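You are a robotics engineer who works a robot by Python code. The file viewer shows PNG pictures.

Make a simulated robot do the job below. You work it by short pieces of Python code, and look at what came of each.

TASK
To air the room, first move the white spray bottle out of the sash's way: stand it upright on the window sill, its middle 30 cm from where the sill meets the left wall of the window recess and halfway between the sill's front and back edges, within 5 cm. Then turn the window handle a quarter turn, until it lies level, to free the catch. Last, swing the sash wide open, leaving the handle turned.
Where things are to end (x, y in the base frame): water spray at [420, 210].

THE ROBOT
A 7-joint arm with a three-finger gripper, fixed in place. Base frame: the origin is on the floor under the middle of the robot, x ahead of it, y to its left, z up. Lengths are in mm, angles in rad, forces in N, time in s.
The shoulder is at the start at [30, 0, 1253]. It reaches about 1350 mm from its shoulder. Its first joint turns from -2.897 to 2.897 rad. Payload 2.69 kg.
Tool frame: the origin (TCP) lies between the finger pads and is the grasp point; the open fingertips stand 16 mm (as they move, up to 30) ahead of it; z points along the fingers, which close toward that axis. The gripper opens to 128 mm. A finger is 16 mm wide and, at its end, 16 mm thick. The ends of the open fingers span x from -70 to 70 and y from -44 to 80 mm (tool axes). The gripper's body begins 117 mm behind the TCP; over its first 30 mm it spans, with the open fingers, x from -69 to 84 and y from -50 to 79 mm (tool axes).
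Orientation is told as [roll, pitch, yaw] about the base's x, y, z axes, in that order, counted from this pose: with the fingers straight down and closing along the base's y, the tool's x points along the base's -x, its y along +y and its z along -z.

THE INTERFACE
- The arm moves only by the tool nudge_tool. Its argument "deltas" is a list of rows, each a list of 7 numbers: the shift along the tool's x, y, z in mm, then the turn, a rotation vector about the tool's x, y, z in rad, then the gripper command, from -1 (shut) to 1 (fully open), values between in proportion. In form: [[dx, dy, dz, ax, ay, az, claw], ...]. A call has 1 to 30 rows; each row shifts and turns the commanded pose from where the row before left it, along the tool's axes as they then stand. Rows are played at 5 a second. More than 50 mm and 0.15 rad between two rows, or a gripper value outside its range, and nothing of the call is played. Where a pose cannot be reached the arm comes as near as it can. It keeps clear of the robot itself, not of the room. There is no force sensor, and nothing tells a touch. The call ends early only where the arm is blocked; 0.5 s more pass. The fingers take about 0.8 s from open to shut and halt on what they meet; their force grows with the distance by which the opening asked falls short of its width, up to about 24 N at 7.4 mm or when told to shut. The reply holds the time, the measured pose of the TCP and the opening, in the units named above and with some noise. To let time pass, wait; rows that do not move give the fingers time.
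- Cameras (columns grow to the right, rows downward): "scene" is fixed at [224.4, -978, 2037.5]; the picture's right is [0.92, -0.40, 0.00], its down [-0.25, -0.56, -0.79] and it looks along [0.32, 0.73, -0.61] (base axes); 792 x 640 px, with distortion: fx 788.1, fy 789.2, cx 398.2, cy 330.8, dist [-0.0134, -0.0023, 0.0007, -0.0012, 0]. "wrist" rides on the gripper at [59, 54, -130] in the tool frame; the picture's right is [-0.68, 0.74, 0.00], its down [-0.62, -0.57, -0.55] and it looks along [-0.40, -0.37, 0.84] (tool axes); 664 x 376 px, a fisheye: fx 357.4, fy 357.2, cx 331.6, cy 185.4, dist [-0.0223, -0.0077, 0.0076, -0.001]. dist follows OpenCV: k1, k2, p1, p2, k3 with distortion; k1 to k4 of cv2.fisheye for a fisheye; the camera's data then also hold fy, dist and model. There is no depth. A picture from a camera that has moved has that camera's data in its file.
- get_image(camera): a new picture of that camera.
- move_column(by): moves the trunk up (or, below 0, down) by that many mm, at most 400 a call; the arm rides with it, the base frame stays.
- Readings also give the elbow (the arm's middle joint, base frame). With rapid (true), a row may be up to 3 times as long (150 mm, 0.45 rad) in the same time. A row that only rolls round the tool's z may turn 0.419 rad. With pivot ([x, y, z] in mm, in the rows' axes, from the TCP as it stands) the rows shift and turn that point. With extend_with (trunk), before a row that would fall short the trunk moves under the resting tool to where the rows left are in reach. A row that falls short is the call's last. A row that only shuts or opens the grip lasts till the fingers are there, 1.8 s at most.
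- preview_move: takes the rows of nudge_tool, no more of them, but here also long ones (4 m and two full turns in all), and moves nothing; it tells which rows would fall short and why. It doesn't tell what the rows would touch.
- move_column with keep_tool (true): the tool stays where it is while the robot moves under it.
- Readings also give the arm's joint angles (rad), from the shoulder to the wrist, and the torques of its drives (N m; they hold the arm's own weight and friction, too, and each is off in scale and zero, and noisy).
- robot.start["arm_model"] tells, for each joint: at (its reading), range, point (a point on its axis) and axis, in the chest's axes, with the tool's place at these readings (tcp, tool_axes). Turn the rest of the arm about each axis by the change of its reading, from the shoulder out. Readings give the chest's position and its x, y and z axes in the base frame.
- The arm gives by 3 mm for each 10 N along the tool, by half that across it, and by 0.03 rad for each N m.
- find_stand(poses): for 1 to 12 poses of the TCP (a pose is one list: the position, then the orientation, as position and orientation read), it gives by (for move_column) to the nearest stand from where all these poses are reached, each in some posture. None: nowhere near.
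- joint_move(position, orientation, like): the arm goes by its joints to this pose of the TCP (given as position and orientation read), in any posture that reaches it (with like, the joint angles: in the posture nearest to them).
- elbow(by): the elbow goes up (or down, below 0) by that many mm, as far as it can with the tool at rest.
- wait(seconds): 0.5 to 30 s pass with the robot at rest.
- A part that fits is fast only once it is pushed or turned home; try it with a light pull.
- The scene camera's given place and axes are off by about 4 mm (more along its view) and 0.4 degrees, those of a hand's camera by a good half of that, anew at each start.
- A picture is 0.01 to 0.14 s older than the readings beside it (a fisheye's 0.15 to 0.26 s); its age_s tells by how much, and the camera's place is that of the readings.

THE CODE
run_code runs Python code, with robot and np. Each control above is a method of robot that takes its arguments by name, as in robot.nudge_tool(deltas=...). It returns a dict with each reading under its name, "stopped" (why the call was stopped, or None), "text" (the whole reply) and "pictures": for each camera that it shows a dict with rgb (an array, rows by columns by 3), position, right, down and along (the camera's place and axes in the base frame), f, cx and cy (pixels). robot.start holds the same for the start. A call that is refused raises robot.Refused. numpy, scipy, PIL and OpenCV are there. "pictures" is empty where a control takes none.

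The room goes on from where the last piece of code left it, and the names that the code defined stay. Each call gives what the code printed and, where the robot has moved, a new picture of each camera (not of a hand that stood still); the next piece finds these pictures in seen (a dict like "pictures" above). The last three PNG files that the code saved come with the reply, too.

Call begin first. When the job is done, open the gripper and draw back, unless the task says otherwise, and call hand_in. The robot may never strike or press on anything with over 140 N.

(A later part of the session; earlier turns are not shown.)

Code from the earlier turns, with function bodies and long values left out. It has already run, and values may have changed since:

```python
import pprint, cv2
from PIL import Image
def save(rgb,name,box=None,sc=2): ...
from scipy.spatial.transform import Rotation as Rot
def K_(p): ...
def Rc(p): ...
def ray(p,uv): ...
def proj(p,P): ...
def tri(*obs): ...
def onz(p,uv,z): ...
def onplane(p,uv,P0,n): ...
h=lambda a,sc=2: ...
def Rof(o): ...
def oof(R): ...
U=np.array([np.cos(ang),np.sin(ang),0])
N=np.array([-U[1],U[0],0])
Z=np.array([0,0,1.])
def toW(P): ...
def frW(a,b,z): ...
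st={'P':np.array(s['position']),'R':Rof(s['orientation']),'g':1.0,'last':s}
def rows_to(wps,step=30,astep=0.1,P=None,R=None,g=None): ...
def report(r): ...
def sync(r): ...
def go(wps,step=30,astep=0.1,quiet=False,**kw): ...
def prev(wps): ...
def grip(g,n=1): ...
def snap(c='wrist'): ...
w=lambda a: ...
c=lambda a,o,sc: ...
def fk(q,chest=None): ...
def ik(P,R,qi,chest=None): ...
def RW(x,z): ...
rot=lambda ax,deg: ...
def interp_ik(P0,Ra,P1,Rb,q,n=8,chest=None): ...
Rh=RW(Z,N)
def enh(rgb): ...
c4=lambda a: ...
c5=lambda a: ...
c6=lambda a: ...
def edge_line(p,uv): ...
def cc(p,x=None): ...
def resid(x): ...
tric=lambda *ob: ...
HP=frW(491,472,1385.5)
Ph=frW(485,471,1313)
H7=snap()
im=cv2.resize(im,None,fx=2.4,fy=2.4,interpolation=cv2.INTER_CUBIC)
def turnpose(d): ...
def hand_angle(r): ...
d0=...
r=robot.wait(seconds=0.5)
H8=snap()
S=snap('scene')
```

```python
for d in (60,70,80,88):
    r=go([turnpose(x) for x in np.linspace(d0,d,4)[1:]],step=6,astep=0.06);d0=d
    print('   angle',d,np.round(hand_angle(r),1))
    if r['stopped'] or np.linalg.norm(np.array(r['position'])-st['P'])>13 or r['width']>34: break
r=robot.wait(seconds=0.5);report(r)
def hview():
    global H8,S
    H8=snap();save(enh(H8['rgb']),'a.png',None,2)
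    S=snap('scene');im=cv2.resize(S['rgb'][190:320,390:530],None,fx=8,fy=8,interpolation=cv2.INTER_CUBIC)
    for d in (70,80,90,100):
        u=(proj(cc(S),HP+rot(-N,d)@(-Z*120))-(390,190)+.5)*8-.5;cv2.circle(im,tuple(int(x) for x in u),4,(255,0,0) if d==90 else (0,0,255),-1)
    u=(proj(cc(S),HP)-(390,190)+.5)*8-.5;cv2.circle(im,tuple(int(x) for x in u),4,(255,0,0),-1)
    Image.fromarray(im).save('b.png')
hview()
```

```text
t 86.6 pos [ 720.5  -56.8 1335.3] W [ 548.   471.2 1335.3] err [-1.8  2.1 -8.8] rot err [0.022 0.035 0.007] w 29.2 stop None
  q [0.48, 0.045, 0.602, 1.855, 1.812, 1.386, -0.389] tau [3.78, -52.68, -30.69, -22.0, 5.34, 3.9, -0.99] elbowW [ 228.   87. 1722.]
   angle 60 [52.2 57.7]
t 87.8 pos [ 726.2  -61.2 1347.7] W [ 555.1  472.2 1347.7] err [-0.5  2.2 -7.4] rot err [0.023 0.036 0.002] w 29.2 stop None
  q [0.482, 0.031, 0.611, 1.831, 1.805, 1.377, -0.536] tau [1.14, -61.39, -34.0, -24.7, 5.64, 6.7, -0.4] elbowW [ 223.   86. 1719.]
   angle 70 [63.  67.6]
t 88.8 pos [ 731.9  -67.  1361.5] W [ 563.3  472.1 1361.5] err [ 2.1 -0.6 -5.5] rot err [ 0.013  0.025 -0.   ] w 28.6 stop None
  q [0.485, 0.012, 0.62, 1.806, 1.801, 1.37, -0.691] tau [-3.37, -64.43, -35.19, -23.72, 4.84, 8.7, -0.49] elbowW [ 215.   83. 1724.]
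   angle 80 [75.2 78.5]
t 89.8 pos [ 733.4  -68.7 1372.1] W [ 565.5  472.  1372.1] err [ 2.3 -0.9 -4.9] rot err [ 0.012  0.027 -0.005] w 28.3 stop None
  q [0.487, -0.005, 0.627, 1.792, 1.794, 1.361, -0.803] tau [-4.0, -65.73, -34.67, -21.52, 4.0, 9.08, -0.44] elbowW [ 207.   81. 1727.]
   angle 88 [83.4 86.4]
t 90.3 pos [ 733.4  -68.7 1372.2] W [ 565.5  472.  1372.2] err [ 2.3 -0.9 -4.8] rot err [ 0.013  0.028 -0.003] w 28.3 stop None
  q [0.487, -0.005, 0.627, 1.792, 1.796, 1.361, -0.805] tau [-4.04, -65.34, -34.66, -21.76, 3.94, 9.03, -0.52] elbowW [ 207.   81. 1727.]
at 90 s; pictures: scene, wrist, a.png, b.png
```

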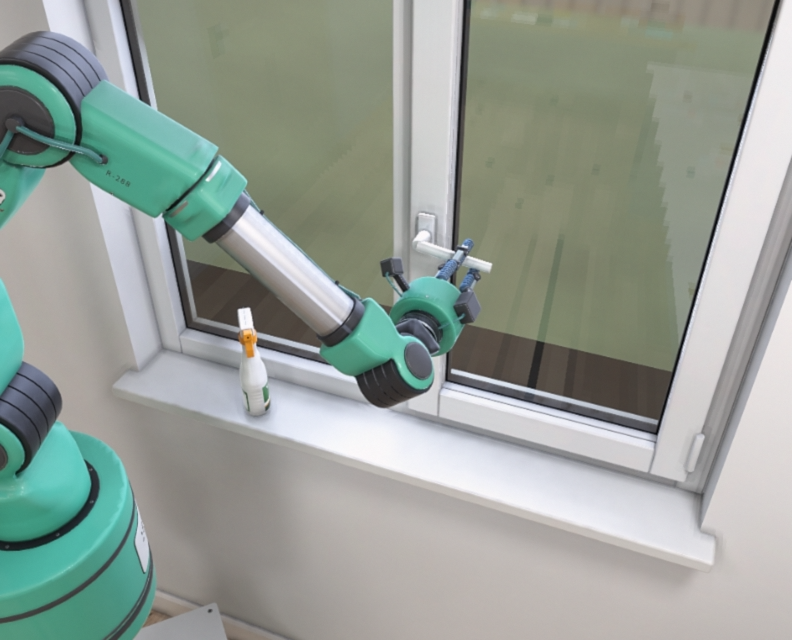

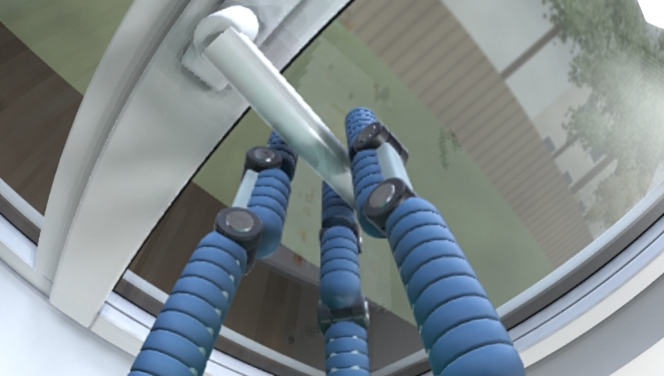

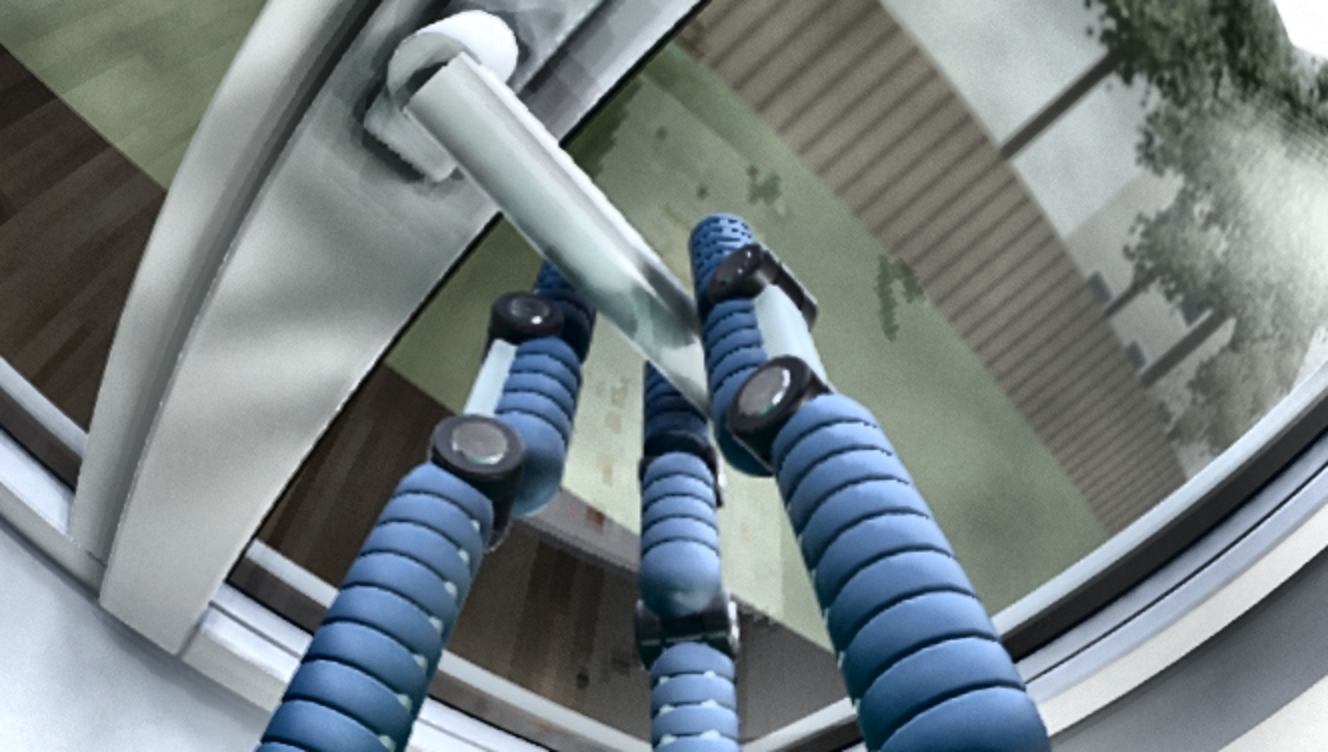

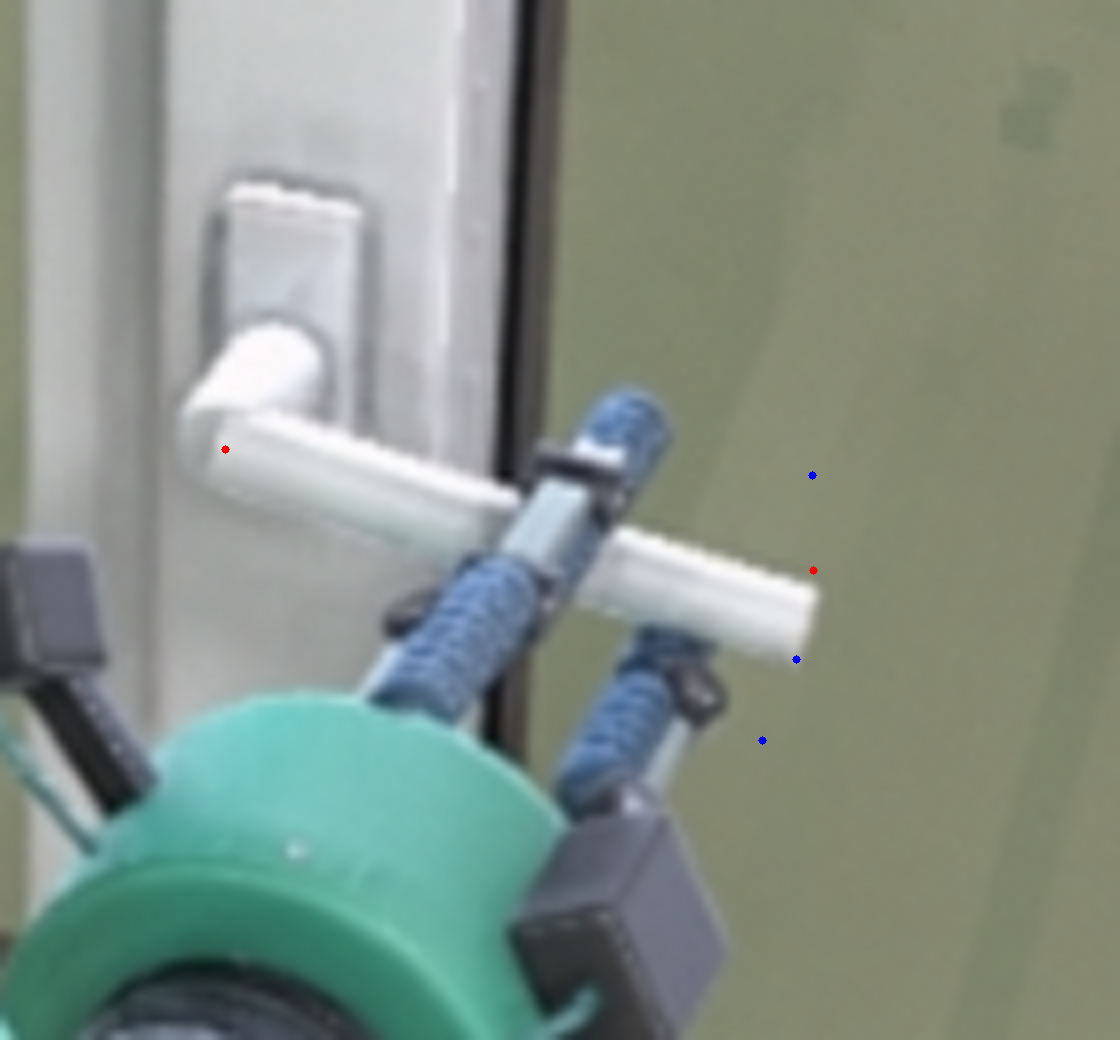

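```python
for d in (91,94):
    r=go([turnpose(d)],step=3,astep=0.03);d0=d
    print('   angle',d,np.round(hand_angle(r),1))
r=robot.wait(seconds=0.5);report(r);print(hand_angle(r))
r=go([turnpose(90)],step=3,astep=0.03);r=robot.wait(seconds=0.5);report(r);print(hand_angle(r))
hview()
```

```text
t 90.9 pos [ 734.   -69.9 1376.1] W [ 566.8  471.6 1376.1] err [ 2.7 -1.9 -4.7] rot err [0.014 0.028 0.001] w 28.3 stop None
  q [0.487, -0.009, 0.63, 1.785, 1.794, 1.365, -0.848] tau [-4.13, -64.41, -33.81, -21.51, 3.94, 8.89, -0.55] elbowW [ 205.   77. 1728.]
   angle 91 [86.5 89.3]
t 91.7 pos [ 733.7  -70.3 1380.4] W [ 566.9  471.1 1380.4] err [ 2.3 -2.2 -4.2] rot err [ 0.016  0.022 -0.004] w 28.0 stop None
  q [0.487, -0.017, 0.632, 1.782, 1.796, 1.361, -0.892] tau [-6.16, -64.25, -34.02, -21.37, 3.34, 9.49, -0.52] elbowW [ 204.   79. 1728.]
   angle 94 [89.7 92.5]
t 92.2 pos [ 733.7  -70.3 1380.5] W [ 566.9  471.1 1380.5] err [ 2.3 -2.2 -4.1] rot err [ 0.016  0.022 -0.004] w 28.0 stop None
  q [0.487, -0.017, 0.634, 1.782, 1.796, 1.361, -0.894] tau [-5.44, -64.25, -34.26, -20.98, 3.34, 9.36, -0.53] elbowW [ 204.   79. 1728.]
(np.float64(89.7814133758298), np.float64(92.46373931417406))
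t 93.0 pos [ 734.5  -70.  1381.1] W [ 567.2  471.9 1381.1] err [ 3.2 -2.   1.6] rot err [ 0.004  0.002 -0.005] w 26.7 stop None
  q [0.485, -0.014, 0.63, 1.785, 1.803, 1.367, -0.85] tau [-4.88, -52.09, -27.53, -15.47, 1.71, 6.6, -0.18] elbowW [ 205.   77. 1728.]
t 93.5 pos [ 734.5  -70.  1381.1] W [ 567.2  471.9 1381.1] err [ 3.2 -2.   1.6] rot err [ 0.007  0.005 -0.007] w 26.7 stop None
  q [0.485, -0.014, 0.63, 1.787, 1.803, 1.367, -0.85] tau [-4.52, -52.16, -27.49, -16.14, 1.73, 6.51, -0.2] elbowW [ 205.   77. 1728.]
(np.float64(90.24801397445151), np.float64(89.48432494659306))
at 94 s; pictures: scene, wrist, a.png, b.png
```

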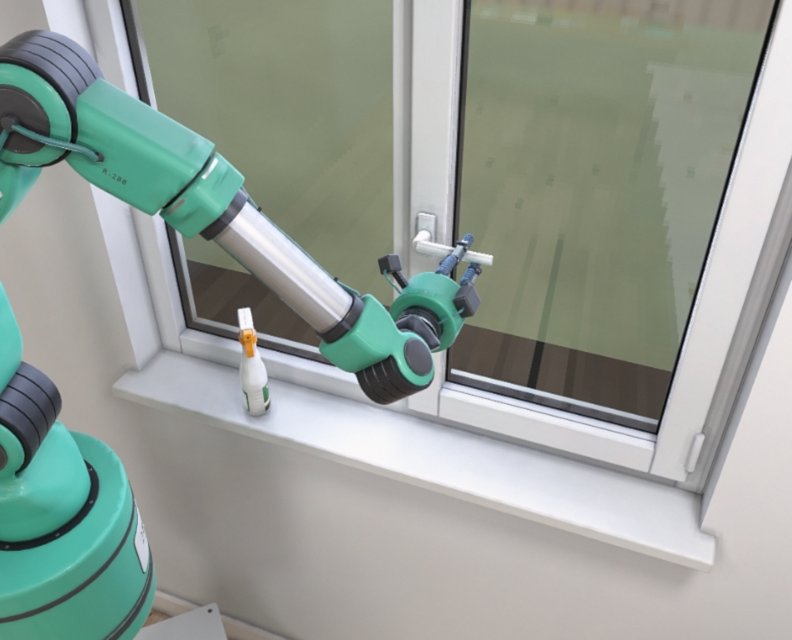

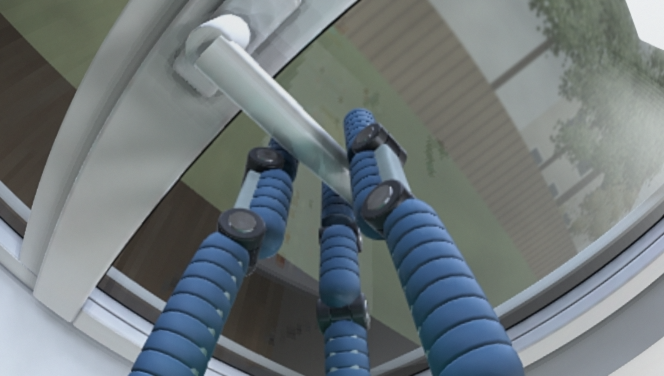

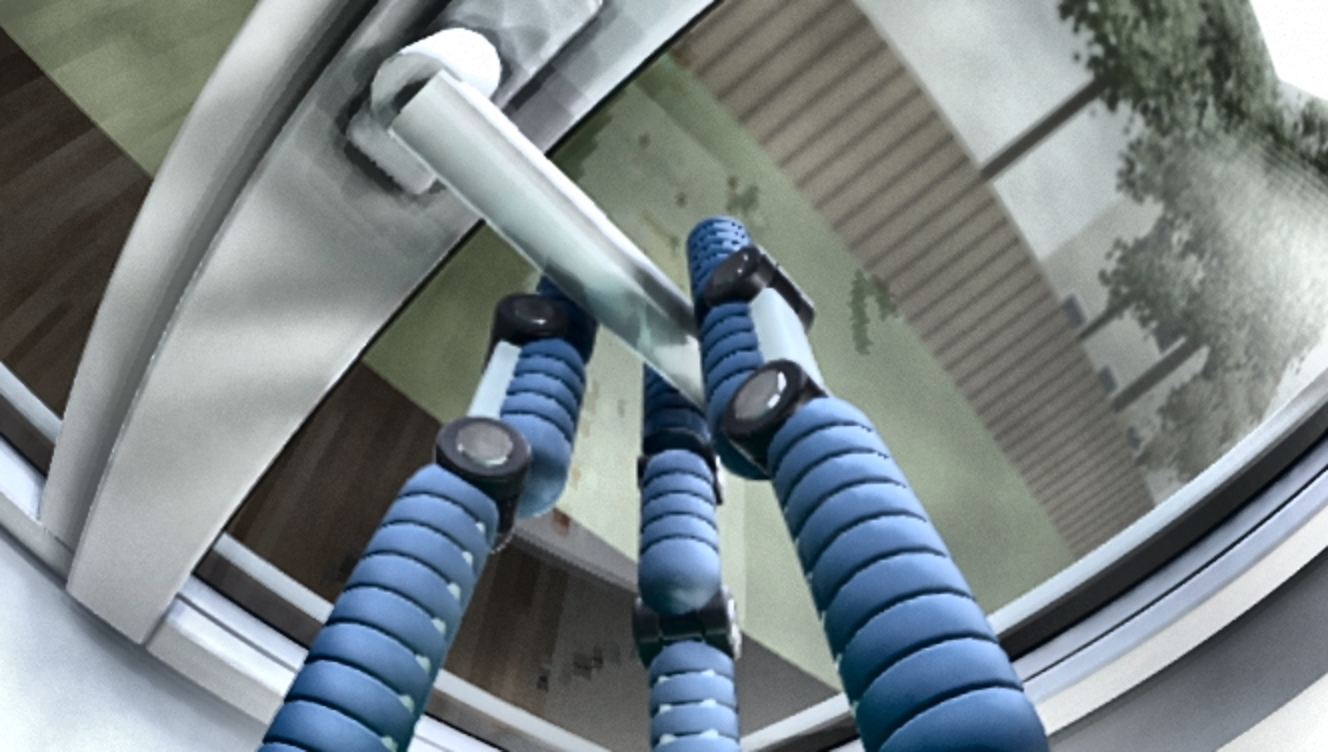

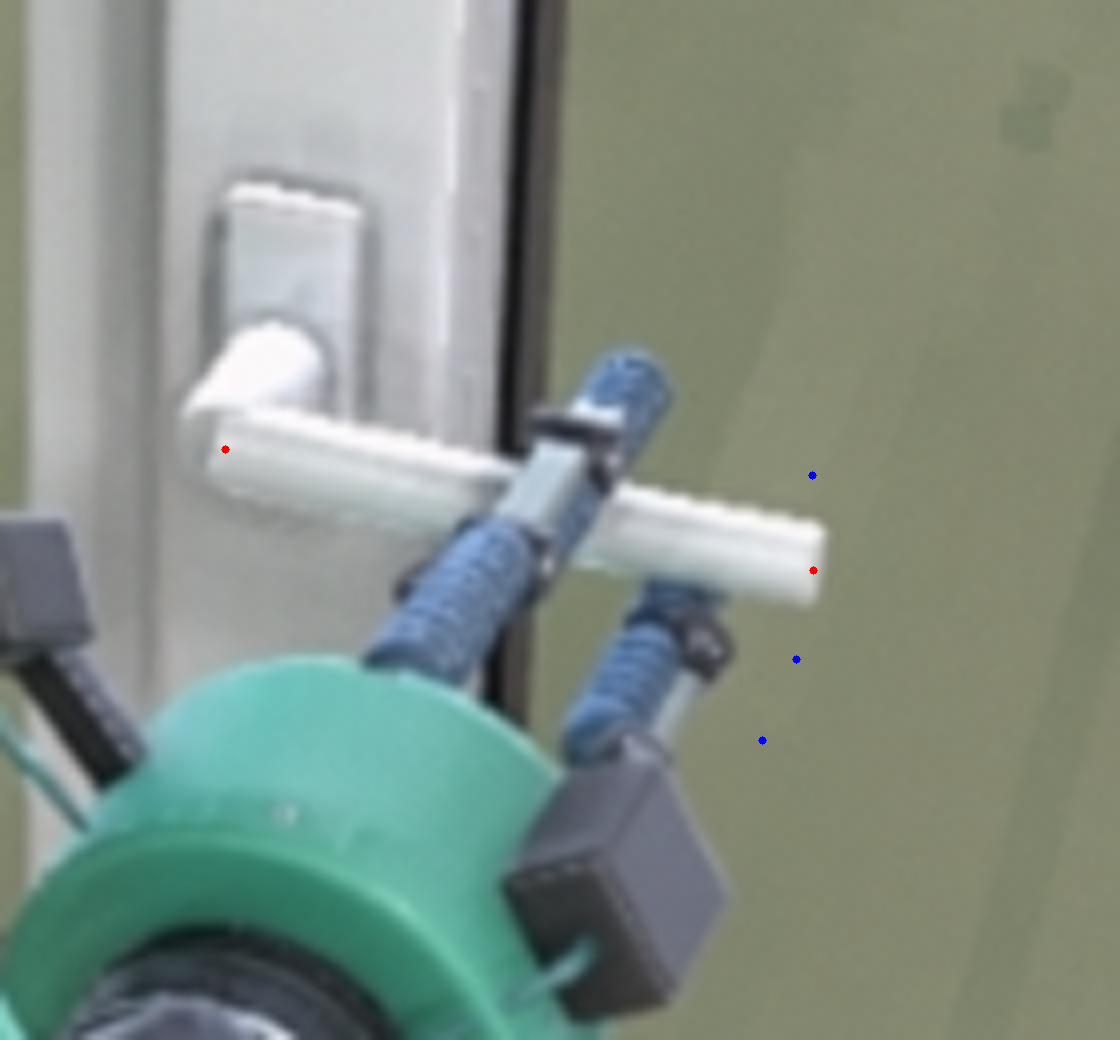

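```python
Pt=frW(566.5,471.5,1380.3);Rt=turnpose(90)[1]
HG=frW(980,514,1380.3)
def pullpose(d,g=-1):
    M=rot(Z,d);return (HG+M@(Pt-HG),M@Rt,g)
q1=np.array(st['last']['joint angles'])
for d in (10,20,25,30,35,40):
    q1,e=ik(*pullpose(d)[:2],q1);ps=fk(q1)[2];print('pull',d,q1,round(e,1),'elb',toW(ps[3]).round(0),'wr',toW(ps[5]).round(0))
r=go([pullpose(0)],step=3)
for d in (0.7,1.4,2.2,3.2):
    r=go([pullpose(d)],step=2.5)
    if np.linalg.norm(np.array(r['position'])-st['P'])>13: break
r=robot.wait(seconds=0.5);report(r)
hview()
```

```text
pull 10 [ 0.622  0.072  0.607  1.694  1.565  1.576 -0.802] 0.0 elb [ 248.   61. 1715.] wr [ 629.  125. 1380.]
pull 20 [ 0.72   0.193  0.569  1.554  1.378  1.776 -0.765] 0.0 elb [ 298.   42. 1692.] wr [ 702.   70. 1380.]
pull 25 [ 0.755  0.266  0.544  1.469  1.301  1.873 -0.749] 0.0 elb [ 326.   33. 1677.] wr [ 742.   47. 1380.]
pull 30 [ 0.782  0.346  0.514  1.376  1.234  1.97  -0.733] 0.0 elb [ 355.   25. 1659.] wr [ 783.   28. 1380.]
pull 35 [ 0.803  0.727 -0.161  1.681  1.152  2.007 -0.778] 12.3 elb [ 392.   18. 1668.] wr [ 817.   12. 1385.]
pull 40 [ 0.822  0.752 -0.162  1.615  1.102  2.007 -0.769] 43.3 elb [ 402.   10. 1659.] wr [ 838.   -4. 1394.]
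t 94.1 pos [ 734.5  -70.  1381.1] W [ 567.2  471.9 1381.1] err [ 0.8 -0.3  0.8] rot err [ 0.007  0.005 -0.007] w 26.7 stop None
  q [0.485, -0.012, 0.63, 1.785, 1.803, 1.367, -0.85] tau [-1.43, -50.49, -29.27, -18.98, 3.13, 5.3, -0.09] elbowW [ 204.   79. 1726.]
t 95.0 pos [ 730.8  -73.3 1380.9] W [ 567.   466.9 1380.9] err [0.3 0.4 0.6] rot err [ 0.005  0.006 -0.002] w 26.7 stop None
  q [0.497, -0.007, 0.627, 1.778, 1.78, 1.381, -0.84] tau [0.88, -53.47, -31.33, -21.73, 4.66, 5.06, -0.09] elbowW [ 205.   78. 1727.]
t 95.8 pos [ 727.7  -76.5 1381.2] W [ 567.   462.5 1381.2] err [0.3 1.2 0.9] rot err [ 0.006  0.008 -0.002] w 26.7 stop None
  q [0.506, -0.002, 0.625, 1.773, 1.765, 1.395, -0.834] tau [1.65, -52.58, -29.85, -20.55, 4.48, 5.14, -0.14] elbowW [ 212.   77. 1726.]
t 96.8 pos [ 724.6  -82.1 1381.3] W [ 568.8  456.3 1381.3] err [0.7 0.2 1. ] rot err [ 0.004  0.01  -0.001] w 26.7 stop None
  q [0.518, 0.003, 0.623, 1.766, 1.744, 1.41, -0.827] tau [1.94, -52.99, -30.35, -20.75, 5.1, 4.03, -0.1] elbowW [ 215.   75. 1724.]
t 97.7 pos [ 719.5  -87.2 1381.4] W [ 568.9  449.1 1381.4] err [-0.   0.9  1.1] rot err [0.005 0.011 0.002] w 26.7 stop None
  q [0.534, 0.012, 0.621, 1.758, 1.714, 1.433, -0.82] tau [1.29, -54.22, -30.73, -20.89, 5.09, 4.55, -0.14] elbowW [ 215.   71. 1727.]
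t 98.2 pos [ 719.5  -87.2 1381.4] W [ 568.9  449.1 1381.4] err [-0.   0.9  1.1] rot err [0.005 0.008 0.001] w 26.7 stop None
  q [0.534, 0.012, 0.621, 1.758, 1.717, 1.433, -0.82] tau [1.23, -54.95, -30.37, -20.42, 5.35, 4.13, -0.15] elbowW [ 215.   71. 1727.]
at 98 s; pictures: scene, wrist, a.png, b.png
```

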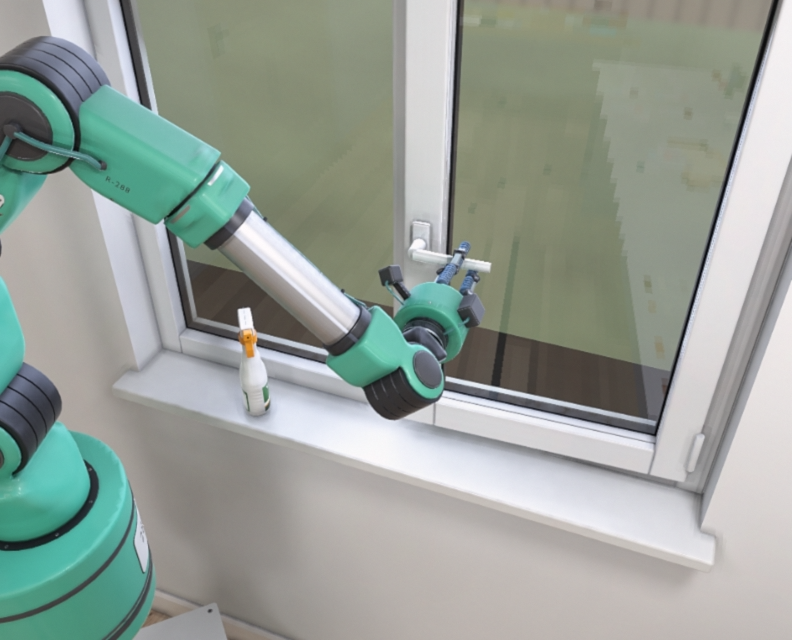

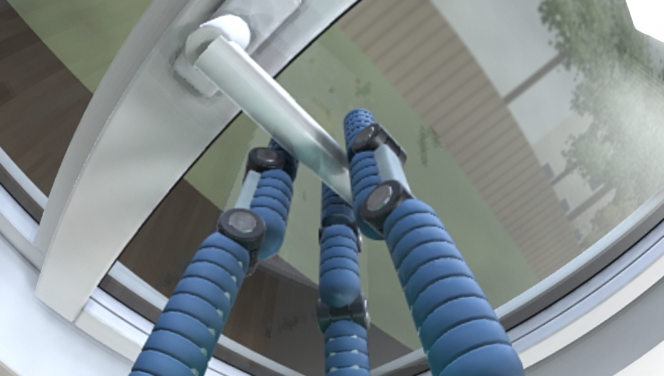

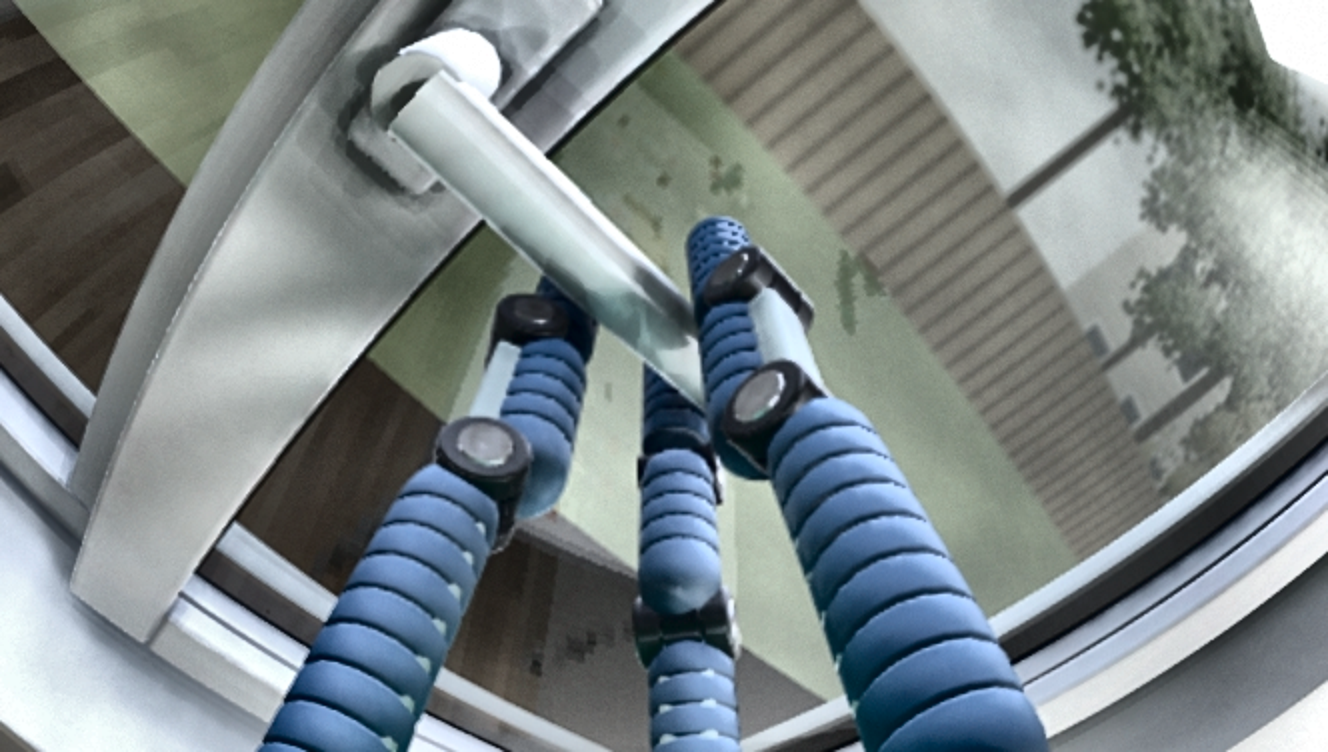

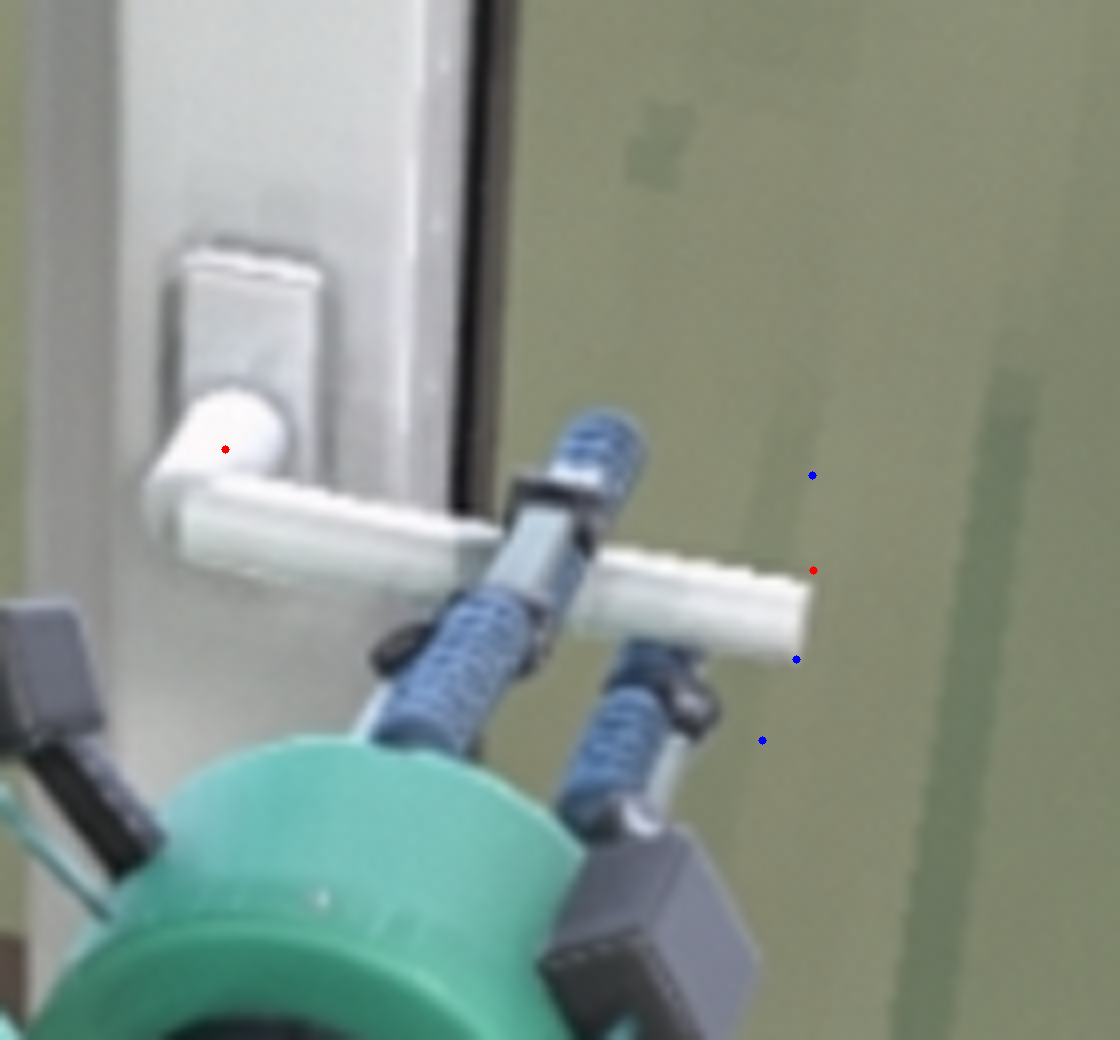

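```python
Pt=frW(566.5,471.5,1378.5);HG=frW(980,514,1378.5)
p0=3.2
for d in (8,15,22,28):
    r=go([pullpose(x) for x in np.linspace(p0,d,int(np.ceil((d-p0)/1.0))+1)[1:]],step=12);p0=d
    if r['stopped'] or np.linalg.norm(np.array(r['position'])-st['P'])>8: break
r=robot.wait(seconds=0.8);report(r)
```

```text
t 99.7 pos [ 699.9 -117.6 1380.7] W [ 576.6  413.8 1380.7] err [-0.3 -0.6  2.2] rot err [0.003 0.008 0.003] w 26.7 stop None
  q [0.597, 0.056, 0.609, 1.709, 1.604, 1.534, -0.794] tau [0.26, -46.28, -24.78, -15.86, 3.24, 1.9, -0.18] elbowW [ 238.   66. 1717.]
t 101.5 pos [ 676.4 -163.9 1381.4] W [ 592.9  364.5 1381.4] err [-0.1 -2.   2.9] rot err [0.003 0.009 0.005] w 26.7 stop None
  q [0.674, 0.133, 0.588, 1.618, 1.463, 1.677, -0.764] tau [-1.03, -41.58, -21.34, -12.3, 1.26, 1.4, -0.17] elbowW [ 273.   53. 1704.]
t 103.2 pos [ 660.1 -210.4 1382.5] W [ 614.4  320.1 1382.5] err [ 1.6 -1.   4. ] rot err [0.003 0.009 0.003] w 26.7 stop None
  q [0.735, 0.225, 0.56, 1.51, 1.346, 1.819, -0.742] tau [-0.47, -46.06, -21.32, -10.52, 0.3, 1.4, -0.07] elbowW [ 308.   38. 1685.]
t 104.8 pos [ 648.5 -251.8 1381.2] W [ 635.6  282.7 1381.2] err [ 0.8 -0.3  2.7] rot err [-0.     0.012  0.004] w 26.7 stop None
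  q [0.77, 0.316, 0.527, 1.401, 1.258, 1.932, -0.723] tau [-0.72, -49.52, -21.59, -10.93, -0.12, 2.05, -0.04] elbowW [ 340.   27. 1664.]
t 105.6 pos [ 648.5 -251.5 1381.2] W [ 635.4  282.9 1381.2] err [0.8 0.  2.7] rot err [-0.     0.012  0.003] w 26.7 stop None
  q [0.77, 0.314, 0.527, 1.403, 1.26, 1.932, -0.723] tau [0.23, -50.0, -21.12, -10.77, -0.12, 1.84, -0.16] elbowW [ 340.   27. 1664.]
at 106 s; pictures: scene, wrist
```

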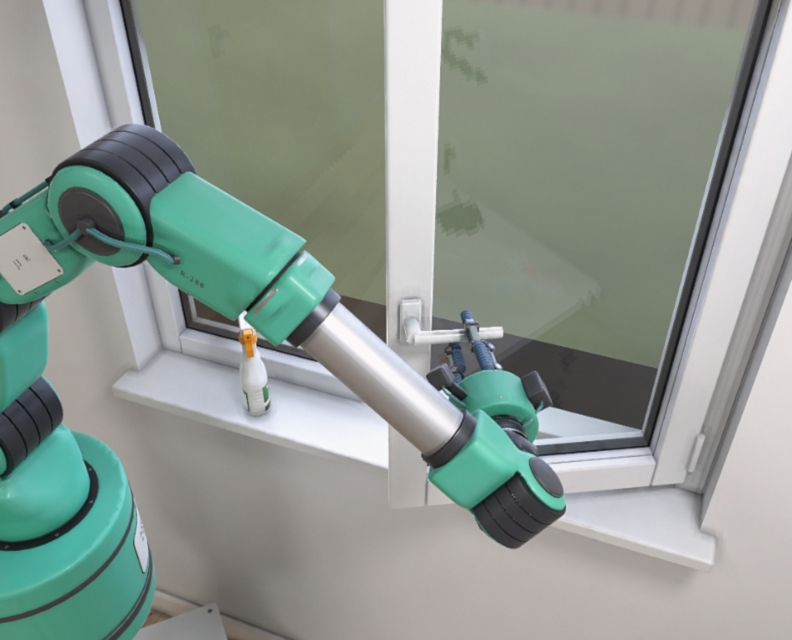

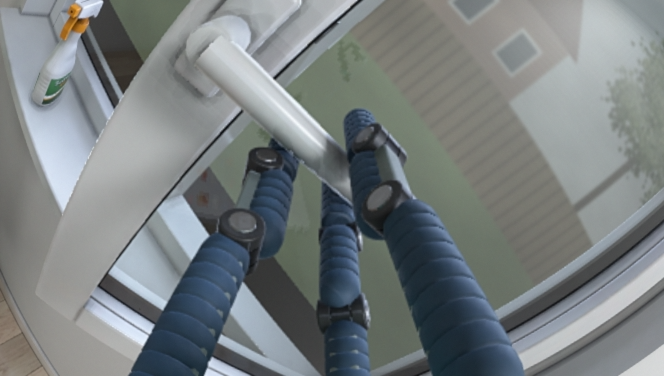

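```python
def pull2(d,ty,g=-1):
    return (HG+rot(Z,d)@(Pt-HG),rot(Z,ty)@Rt,g)
q1=np.array(st['last']['joint angles'])
for d in (35,42,50):
    q1,e=ik(*pull2(d,28)[:2],q1);ps=fk(q1)[2];print('pull',d,q1,round(e,1),'elb',toW(ps[3]).round(0),'wr',toW(ps[5]).round(0))
prev([pull2(d,28) for d in (35,42,50)])
for d in (34,40,45):
    r=go([pull2(x,28) for x in np.linspace(p0,d,int(np.ceil((d-p0)/1.0))+1)[1:]],step=12);p0=d
    if r['stopped'] or np.linalg.norm(np.array(r['position'])-st['P'])>8 or r['width']<22: break
r=robot.wait(seconds=0.8);report(r)
```

```text
pull 35 [ 0.823  0.376  0.506  1.335  1.236  1.981 -0.717] 0.0 elb [ 364.   10. 1649.] wr [ 797.   -5. 1379.]
pull 42 [ 0.867  0.755 -0.151  1.624  1.2    2.007 -0.741] 0.7 elb [ 403.   -8. 1654.] wr [ 832.  -42. 1379.]
pull 50 [ 0.906  0.813 -0.162  1.518  1.205  2.007 -0.69 ] 17.3 elb [ 422.  -26. 1634.] wr [ 865.  -78. 1384.]
would fall short: row 3 (row 3: joint 6 at its end (1 is at the shoulder); short by 53.0 mm and 0.0 rad; the last pose is in reach with the trunk moved by 100.0 mm; with extend_with the robot looks for a place from which the rows are in reach)
t 107.1 pos [ 642.9 -295.1 1382.3] W [ 662.4  248.2 1382.3] err [ 1.5 -0.5  3.8] rot err [0.003 0.012 0.008] w 26.7 stop None
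  q [0.813, 0.37, 0.504, 1.34, 1.237, 1.979, -0.705] tau [1.03, -52.03, -22.87, -12.79, 0.77, 1.54, -0.08] elbowW [ 362.   16. 1652.]
t 108.8 pos [ 640.6 -337.7 1380.1] W [ 691.   216.6 1380.1] err [1.  0.3 1.6] rot err [0.001 0.011 0.007] w 26.7 stop None
  q [0.853, 0.442, 0.48, 1.269, 1.218, 2.018, -0.691] tau [1.79, -54.78, -23.02, -12.27, 0.64, 1.37, -0.13] elbowW [ 384.   -2. 1642.]
t 109.8 pos [ 641.8 -359.3 1382. ] W [ 707.2  202.2 1382. ] err [ 0.2 15.   3.5] rot err [0.001 0.011 0.007] w 26.7 stop None
  q [0.869, 0.49, 0.468, 1.23, 1.206, 2.03, -0.695] tau [2.36, -56.64, -23.84, -12.88, 1.07, 1.06, -0.12] elbowW [ 402.   -9. 1642.]
t 110.6 pos [ 641.8 -359.5 1382. ] W [ 707.3  202.1 1382. ] err [ 0.2 14.8  3.5] rot err [0.001 0.011 0.007] w 26.7 stop None
  q [0.869, 0.49, 0.468, 1.23, 1.206, 2.03, -0.695] tau [1.41, -56.58, -23.36, -12.14, 0.86, 1.01, -0.15] elbowW [ 402.   -9. 1642.]
at 111 s; pictures: scene, wrist
```

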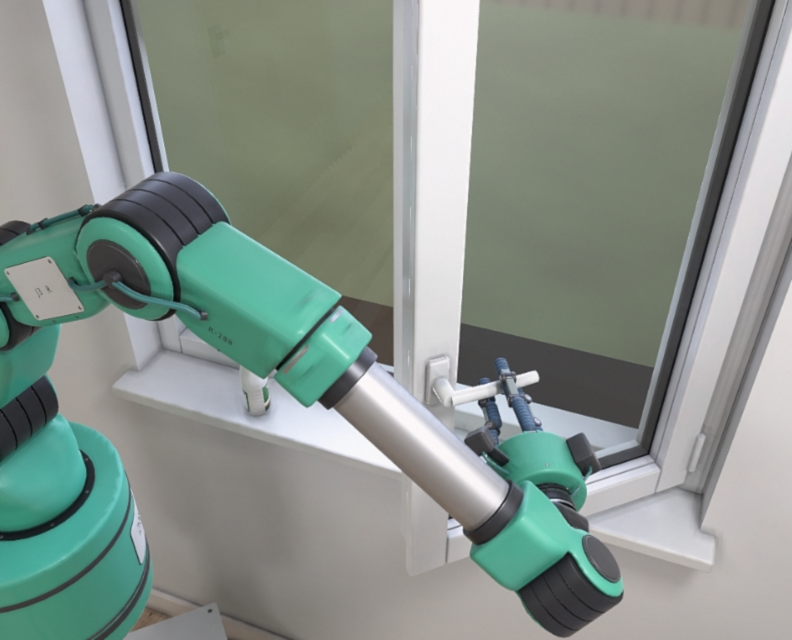

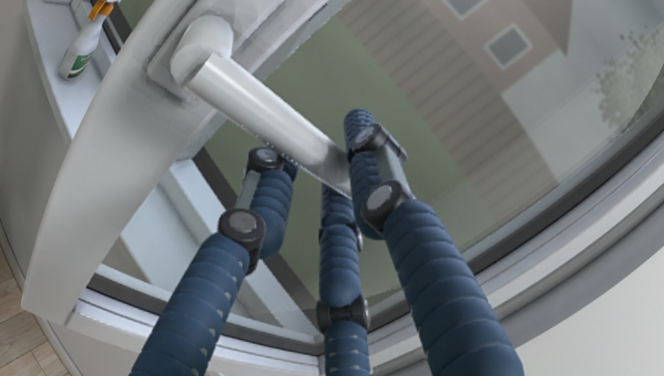

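```python
r=robot.nudge_tool(deltas=[[0,0,0,0,0,0,g] for g in (-0.6,-0.45,-0.3,-0.12,-0.12)]);st['g']=-0.12
print(r['text']);sync(r);report(r)
Pc,Rcur=st['P'].copy(),st['R'].copy()
ch=np.array(r['chest position'])
for dz in (0,120):
    q1=np.array(r['joint angles'])
    for back,yaw in ((0,0),(25,-4),(50,-8),(90,-15),(130,-30)):
        P=Pc-Rcur[:,2]*back;R=rot(Z,yaw)@Rcur
        q1,e=ik(P,R,q1,ch+Z*dz);print(dz,back,yaw,toW(P).round(0),q1,round(e,1))
```

```text
time_s: 112.8
position: [641.6, -360.8, 1377.5]
orientation: [1.566, -0.006, -0.303]
width: 57.0
joint angles: [0.873, 0.489, 0.473, 1.234, 1.208, 2.023, -0.716]
joint torques: [-0.5, -58.63, -24.13, -13.09, 1.23, 1.51, 0.17]
elbow: [277.7, -292.6, 1642.4]
joints allow a turn about the tool's z of: [3.665, -2.269]
trunk travel left (down, up): [-223.0, 127.0]
chest position: [0.7, -0.4, 1276.2]
chest axes: [[1.0, 0.0003, -0.0001], [-0.0003, 1.0, 0.0001], [0.0001, -0.0001, 1.0]]
t 112.8 pos [ 641.6 -360.8 1377.5] W [ 708.1  201.  1377.5] err [0. 0. 0.] rot err [0. 0. 0.] w 57.0 stop None
  q [0.873, 0.489, 0.473, 1.234, 1.208, 2.023, -0.716] tau [-0.5, -58.63, -24.13, -13.09, 1.23, 1.51, 0.17] elbowW [ 403.   -9. 1642.]
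0 0 0 [ 708.  201. 1378.] [ 0.872  0.599  0.239  1.393  1.193  2.007 -0.752] 0.0
0 25 -4 [ 720.  179. 1378.] [ 0.91   0.594  0.24   1.401  1.216  1.982 -0.746] 0.0
0 50 -8 [ 731.  157. 1378.] [ 0.947  0.589  0.241  1.407  1.238  1.957 -0.739] 0.0
0 90 -15 [ 750.  121. 1378.] [ 1.004  0.579  0.244  1.421  1.282  1.907 -0.73 ] 0.0
0 130 -30 [ 769.   86. 1378.] [ 1.073  0.501  0.273  1.524  1.402  1.751 -0.749] 0.0
120 0 0 [ 708.  201. 1378.] [ 0.872  0.595  0.538  1.207  1.149  1.964 -0.863] 0.0
120 25 -4 [ 720.  179. 1378.] [ 0.91   0.59   0.54   1.215  1.173  1.942 -0.857] 0.0
120 50 -8 [ 731.  157. 1378.] [ 0.947  0.585  0.542  1.221  1.198  1.919 -0.851] 0.0
120 90 -15 [ 750.  121. 1378.] [ 1.004  0.575  0.546  1.236  1.247  1.873 -0.842] 0.0
120 130 -30 [ 769.   86. 1378.] [ 1.073  0.495  0.584  1.335  1.382  1.73  -0.865] 0.0
at 113 s; pictures: scene, wrist
```

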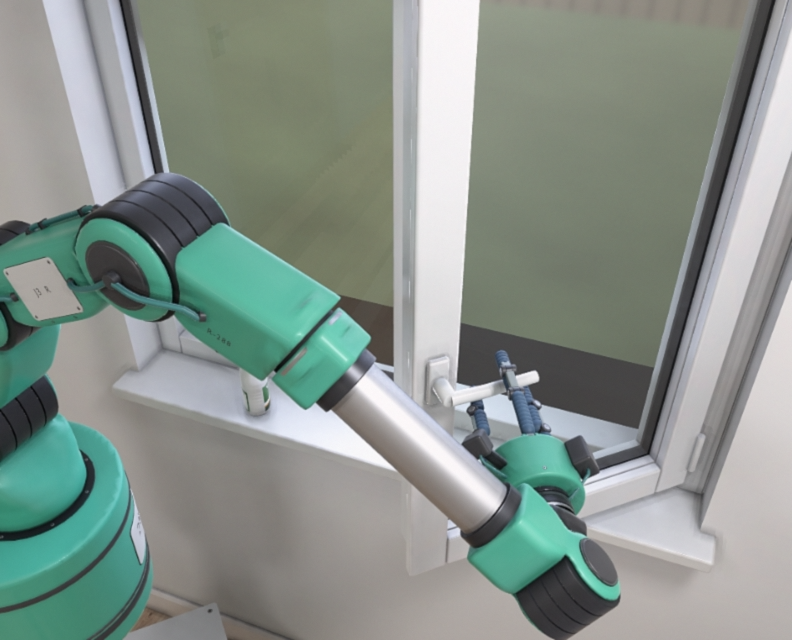

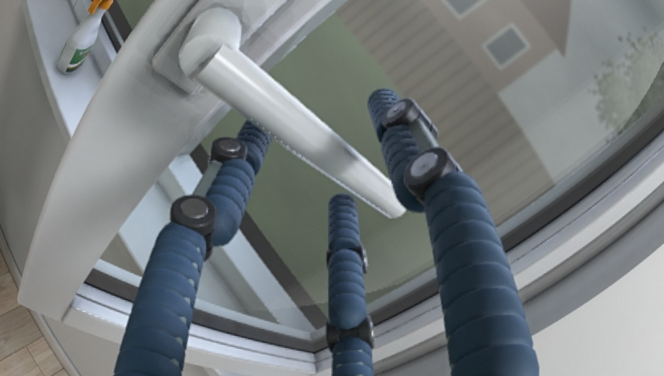

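```python
g=-0.12
wps=[(Pc-Rcur[:,2]*b_,rot(Z,y_)@Rcur,g) for b_,y_ in ((25,-4),(50,-8),(90,-15),(130,-30))]
prev(wps)
r=go(wps,step=12,astep=0.06)
def RT(az,pitch,roll=0):
    # tool z at azimuth az (W frame, deg), pitched down; roll 0: thumb (y) on top
    z=np.cos(np.radians(pitch))*(np.cos(np.radians(az))*U+np.sin(np.radians(az))*N)-np.sin(np.radians(pitch))*Z
    x=np.cross(Z,z);x/=np.linalg.norm(x)
    return RW(x,z)@rot(Z,roll)
print(Rot.from_matrix(RT(88,0).T@st['R']).as_rotvec())
path=[(frW(740,-20,1400),RT(60,10),g),(frW(620,-40,1420),RT(30,30),g),(frW(490,20,1420),RT(10,40),g),(frW(450,180,1420),RT(0,40),g),(frW(470,290,1420),RT(-15,35),g)]
q1=np.array(r['joint angles']);Pp,Rp=st['P'],st['R']
for P,R,_ in path:
    q1,e=interp_ik(Pp,Rp,P,R,q1,5);Pp,Rp=P,R;ps=fk(q1)[2];print(toW(P).round(0),q1,round(e,1),'elb',toW(ps[3]).round(0),'wr',toW(ps[5]).round(0))
prev(path)
```

```text
every row is in reach
t 116.4 pos [ 601.2 -485.1 1377.5] W [ 767.8   84.8 1377.5] err [-1.6 -0.2 -0.6] rot err [ 0.002 -0.002  0.003] w 57.0 stop None
  q [1.075, 0.384, 0.515, 1.363, 1.408, 1.759, -0.712] tau [0.01, -53.65, -23.58, -13.13, 1.28, 1.35, 0.05] elbowW [ 353.  -78. 1667.]
[ 0.005 -0.003 -0.006]
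[ 740.  -20. 1400.] [ 1.238  0.095  0.551  1.63   1.484  1.402 -0.691] 0.0 elb [ 227.  -78. 1744.] wr [ 602. -259. 1449.]
[ 620.  -40. 1420.] [ 1.228 -0.352  0.464  2.045  1.373  0.811 -0.339] 0.0 elb [   4.   30. 1804.] wr [ 410. -161. 1560.]
[ 490.   20. 1420.] [ 0.938 -0.57   0.156  2.431  0.741  0.369  0.652] 0.0 elb [-194.   54. 1779.] wr [ 279.  -17. 1600.]
[ 450.  180. 1420.] [ 0.151 -0.716  0.419  2.276 -0.923  0.609  2.841] 0.0 elb [-154. -109. 1761.] wr [ 236.  180. 1600.]
[ 470.  290. 1420.] [-0.163 -1.258  1.658  1.28  -0.941  1.212  3.002] 7.8 elb [ -44.  -71. 1598.] wr [ 252.  345. 1587.]
would fall short: row 3, 4, 5 (row 3: the arm would meet the robot's body; short by 97.0 mm and 0.262 rad; another posture of the arm reaches the last pose; with extend_with the robot looks for a place from which the rows are in reach)
at 116 s; pictures: scene, wrist
```

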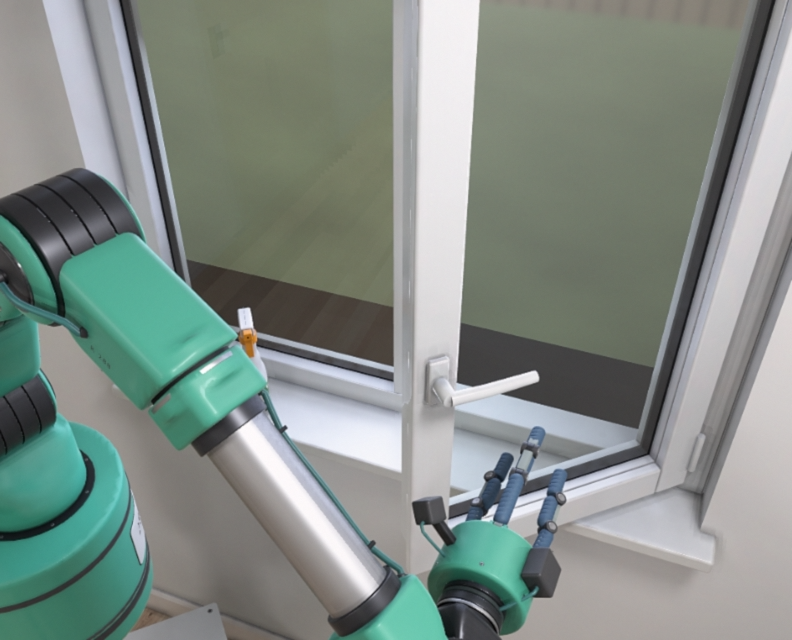

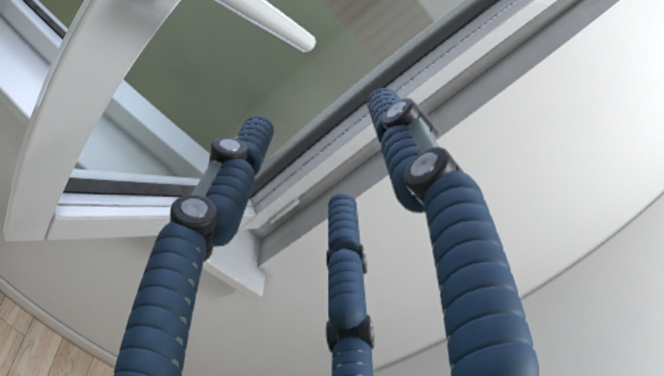

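```python
HG0=frW(980,514,0)
def sash_local(P,th): return toW(rot(Z,-th)@(P-HG0)+HG0)
def boxd(p,lo,hi): return np.linalg.norm(np.maximum(np.maximum(np.array(lo)-p,p-np.array(hi)),0))
def clear(q,th,skip_tip=False):
    p,R,ps,_=fk(q);sph=[]
    for a,b,rad in ((ps[1],ps[2],90),(ps[2],ps[3],85),(ps[3],ps[4],75),(ps[4],ps[5],60)):
        sph+=[('arm',a+(b-a)*t,rad) for t in np.linspace(0,1,6)]
    sph+=[('body',p-R[:,2]*d,58) for d in (140,170,210)]+[('cam',p+R@np.array([66,60,-135]),28)]
    if not skip_tip: sph+=[('fing',p+R[:,2]*d,50) for d in (0,-40,-80)]
    best=[]
    for n,c_,rad in sph:
        l=sash_local(c_,th);d=min(boxd(l,(460,514,985),(985,590,2300)),boxd(l,(478,462,1370),(615,516,1400)))
        cw=toW(c_);d2=min(boxd(cw,(-500,535,0),(1500,700,2500)),boxd(cw,(1018,455,0),(1700,700,2500)),boxd(cw,(110,410,940),(210,500,1175)))
        best.append((round(min(d,d2)-rad),n))
    return min(best)
def check(path,th,skip_tip=False):
    q1=np.array(st['last']['joint angles']);Pp,Rp=st['P'],st['R']
    for i,wp in enumerate(path):
        P,R=wp[:2];rv=Rot.from_matrix(Rp.T@R).as_rotvec();cl=[]
        for t in np.linspace(0,1,6)[1:]:
            q1,e=ik(Pp+(P-Pp)*t,Rp@Rot.from_rotvec(rv*t).as_matrix(),q1);cl.append(clear(q1,th[i] if hasattr(th,'__len__') else th,skip_tip))
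        Pp,Rp=P,R;ps=fk(q1)[2];print(toW(P).round(0),q1.round(2),round(e,1),'elb',toW(ps[3]).round(0),'wr',toW(ps[5]).round(0),min(cl))
path=[(frW(740,-20,1390),RT(60,25,-10),g),(frW(620,-60,1380),RT(40,60,-35),g),(frW(480,20,1370),RT(10,85,-70),g),(frW(430,180,1370),RT(0,85,-90),g),(frW(450,290,1370),RT(-15,72,-90),g)]
check(path,43);prev(path)
```

```text
[ 740.  -20. 1390.] [ 1.2   0.05  0.52  1.6   1.26  1.25 -0.7 ] 0.0 elb [ 206.  -60. 1759.] wr [ 613. -240. 1508.] (79, 'fing')
[ 620.  -60. 1380.] [ 1.12 -0.22  0.44  1.8   0.57  0.92 -0.38] 0.0 elb [  62.    7. 1804.] wr [ 513. -150. 1623.] (125, 'fing')
[ 480.   20. 1370.] [ 0.8  -0.37  0.39  1.96  0.02  1.08  0.15] 0.0 elb [ -29.   22. 1808.] wr [ 456.   16. 1649.] (130, 'fing')
[ 430.  180. 1370.] [ 0.4  -0.41  0.39  1.99 -0.04  1.09  0.41] 0.0 elb [ -44.   -6. 1806.] wr [ 406.  180. 1649.] (73, 'fing')
[ 450.  290. 1370.] [ 0.09 -0.35  0.43  1.92 -0.31  0.98  1.11] 0.0 elb [  -2.    2. 1806.] wr [ 366.  312. 1636.] (60, 'fing')
every row is in reach
at 116 s; pictures: scene, wrist
```

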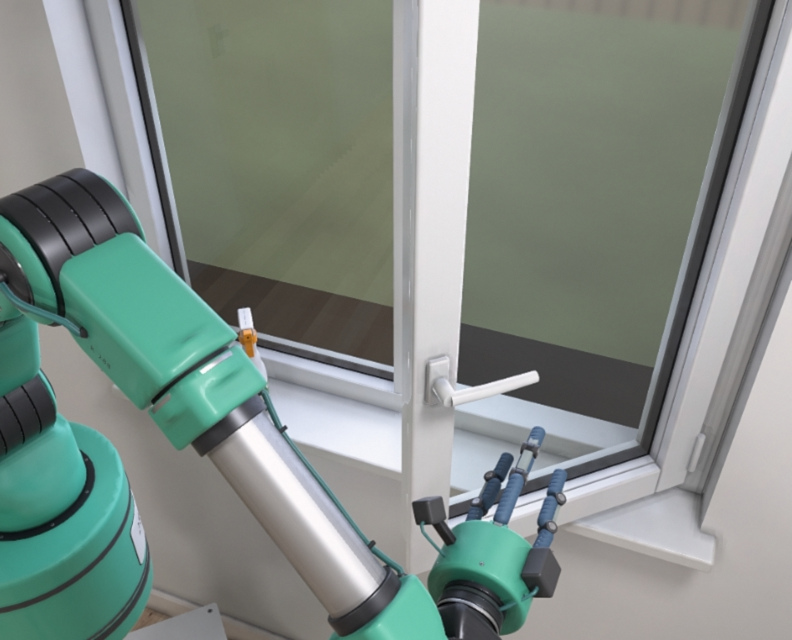

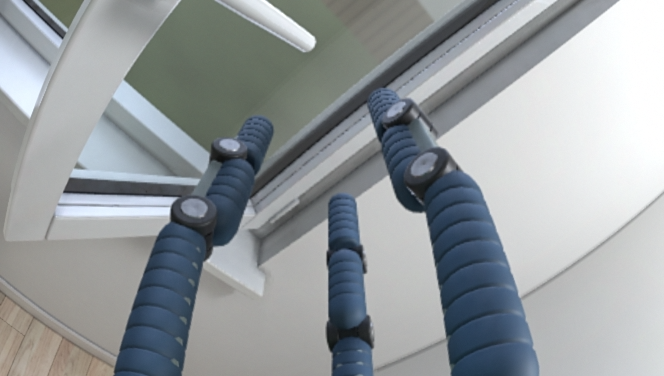

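```python
r=go(path[:3],step=25,astep=0.1);robot.wait(seconds=0.6)
V1=snap();save(V1['rgb'],'a.png',None,2.4)
r=go([(path[3][0],path[3][1],0.5)],step=25,astep=0.1);robot.wait(seconds=0.6)
V2=snap();save(V2['rgb'],'b.png',None,2.4)
r=go([(path[4][0],path[4][1],0.5)],step=25,astep=0.1);robot.wait(seconds=0.6)
V3=snap();save(V3['rgb'],'c.png',None,2.4);S43=snap('scene')
```

```text
t 121.1 pos [ 351.8 -330.2 1370.9] W [ 482.2   17.  1370.9] err [-0.6 -3.7  0.9] rot err [-0.009  0.002  0.002] w 57.0 stop None
  q [0.803, -0.377, 0.386, 1.948, 0.012, 1.094, 0.154] tau [-0.48, -15.8, -16.36, -15.47, 0.05, -0.05, 0.12] elbowW [ -34.   23. 1802.]
t 123.5 pos [ 431.  -177.  1369.3] W [ 429.3  181.1 1369.3] err [ 0.3  1.3 -0.7] rot err [-0.005  0.005  0.001] w 95.7 stop None
  q [0.391, -0.414, 0.379, 1.972, -0.045, 1.124, 0.415] tau [-0.59, -13.08, -16.15, -15.65, -0.18, 0.11, 0.13] elbowW [ -49.   -7. 1790.]
t 125.5 pos [ 521.1 -113.7 1370.4] W [ 447.9  289.6 1370.4] err [-1.8  1.3  0.4] rot err [ 0.001  0.001 -0.001] w 95.7 stop None
  q [0.087, -0.36, 0.407, 1.902, -0.3, 1.031, 1.1] tau [-0.05, -15.32, -16.81, -15.27, -0.43, -0.15, 0.18] elbowW [  -8.   -3. 1784.]
at 126 s; pictures: scene, wrist, a.png, b.png, c.png
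```

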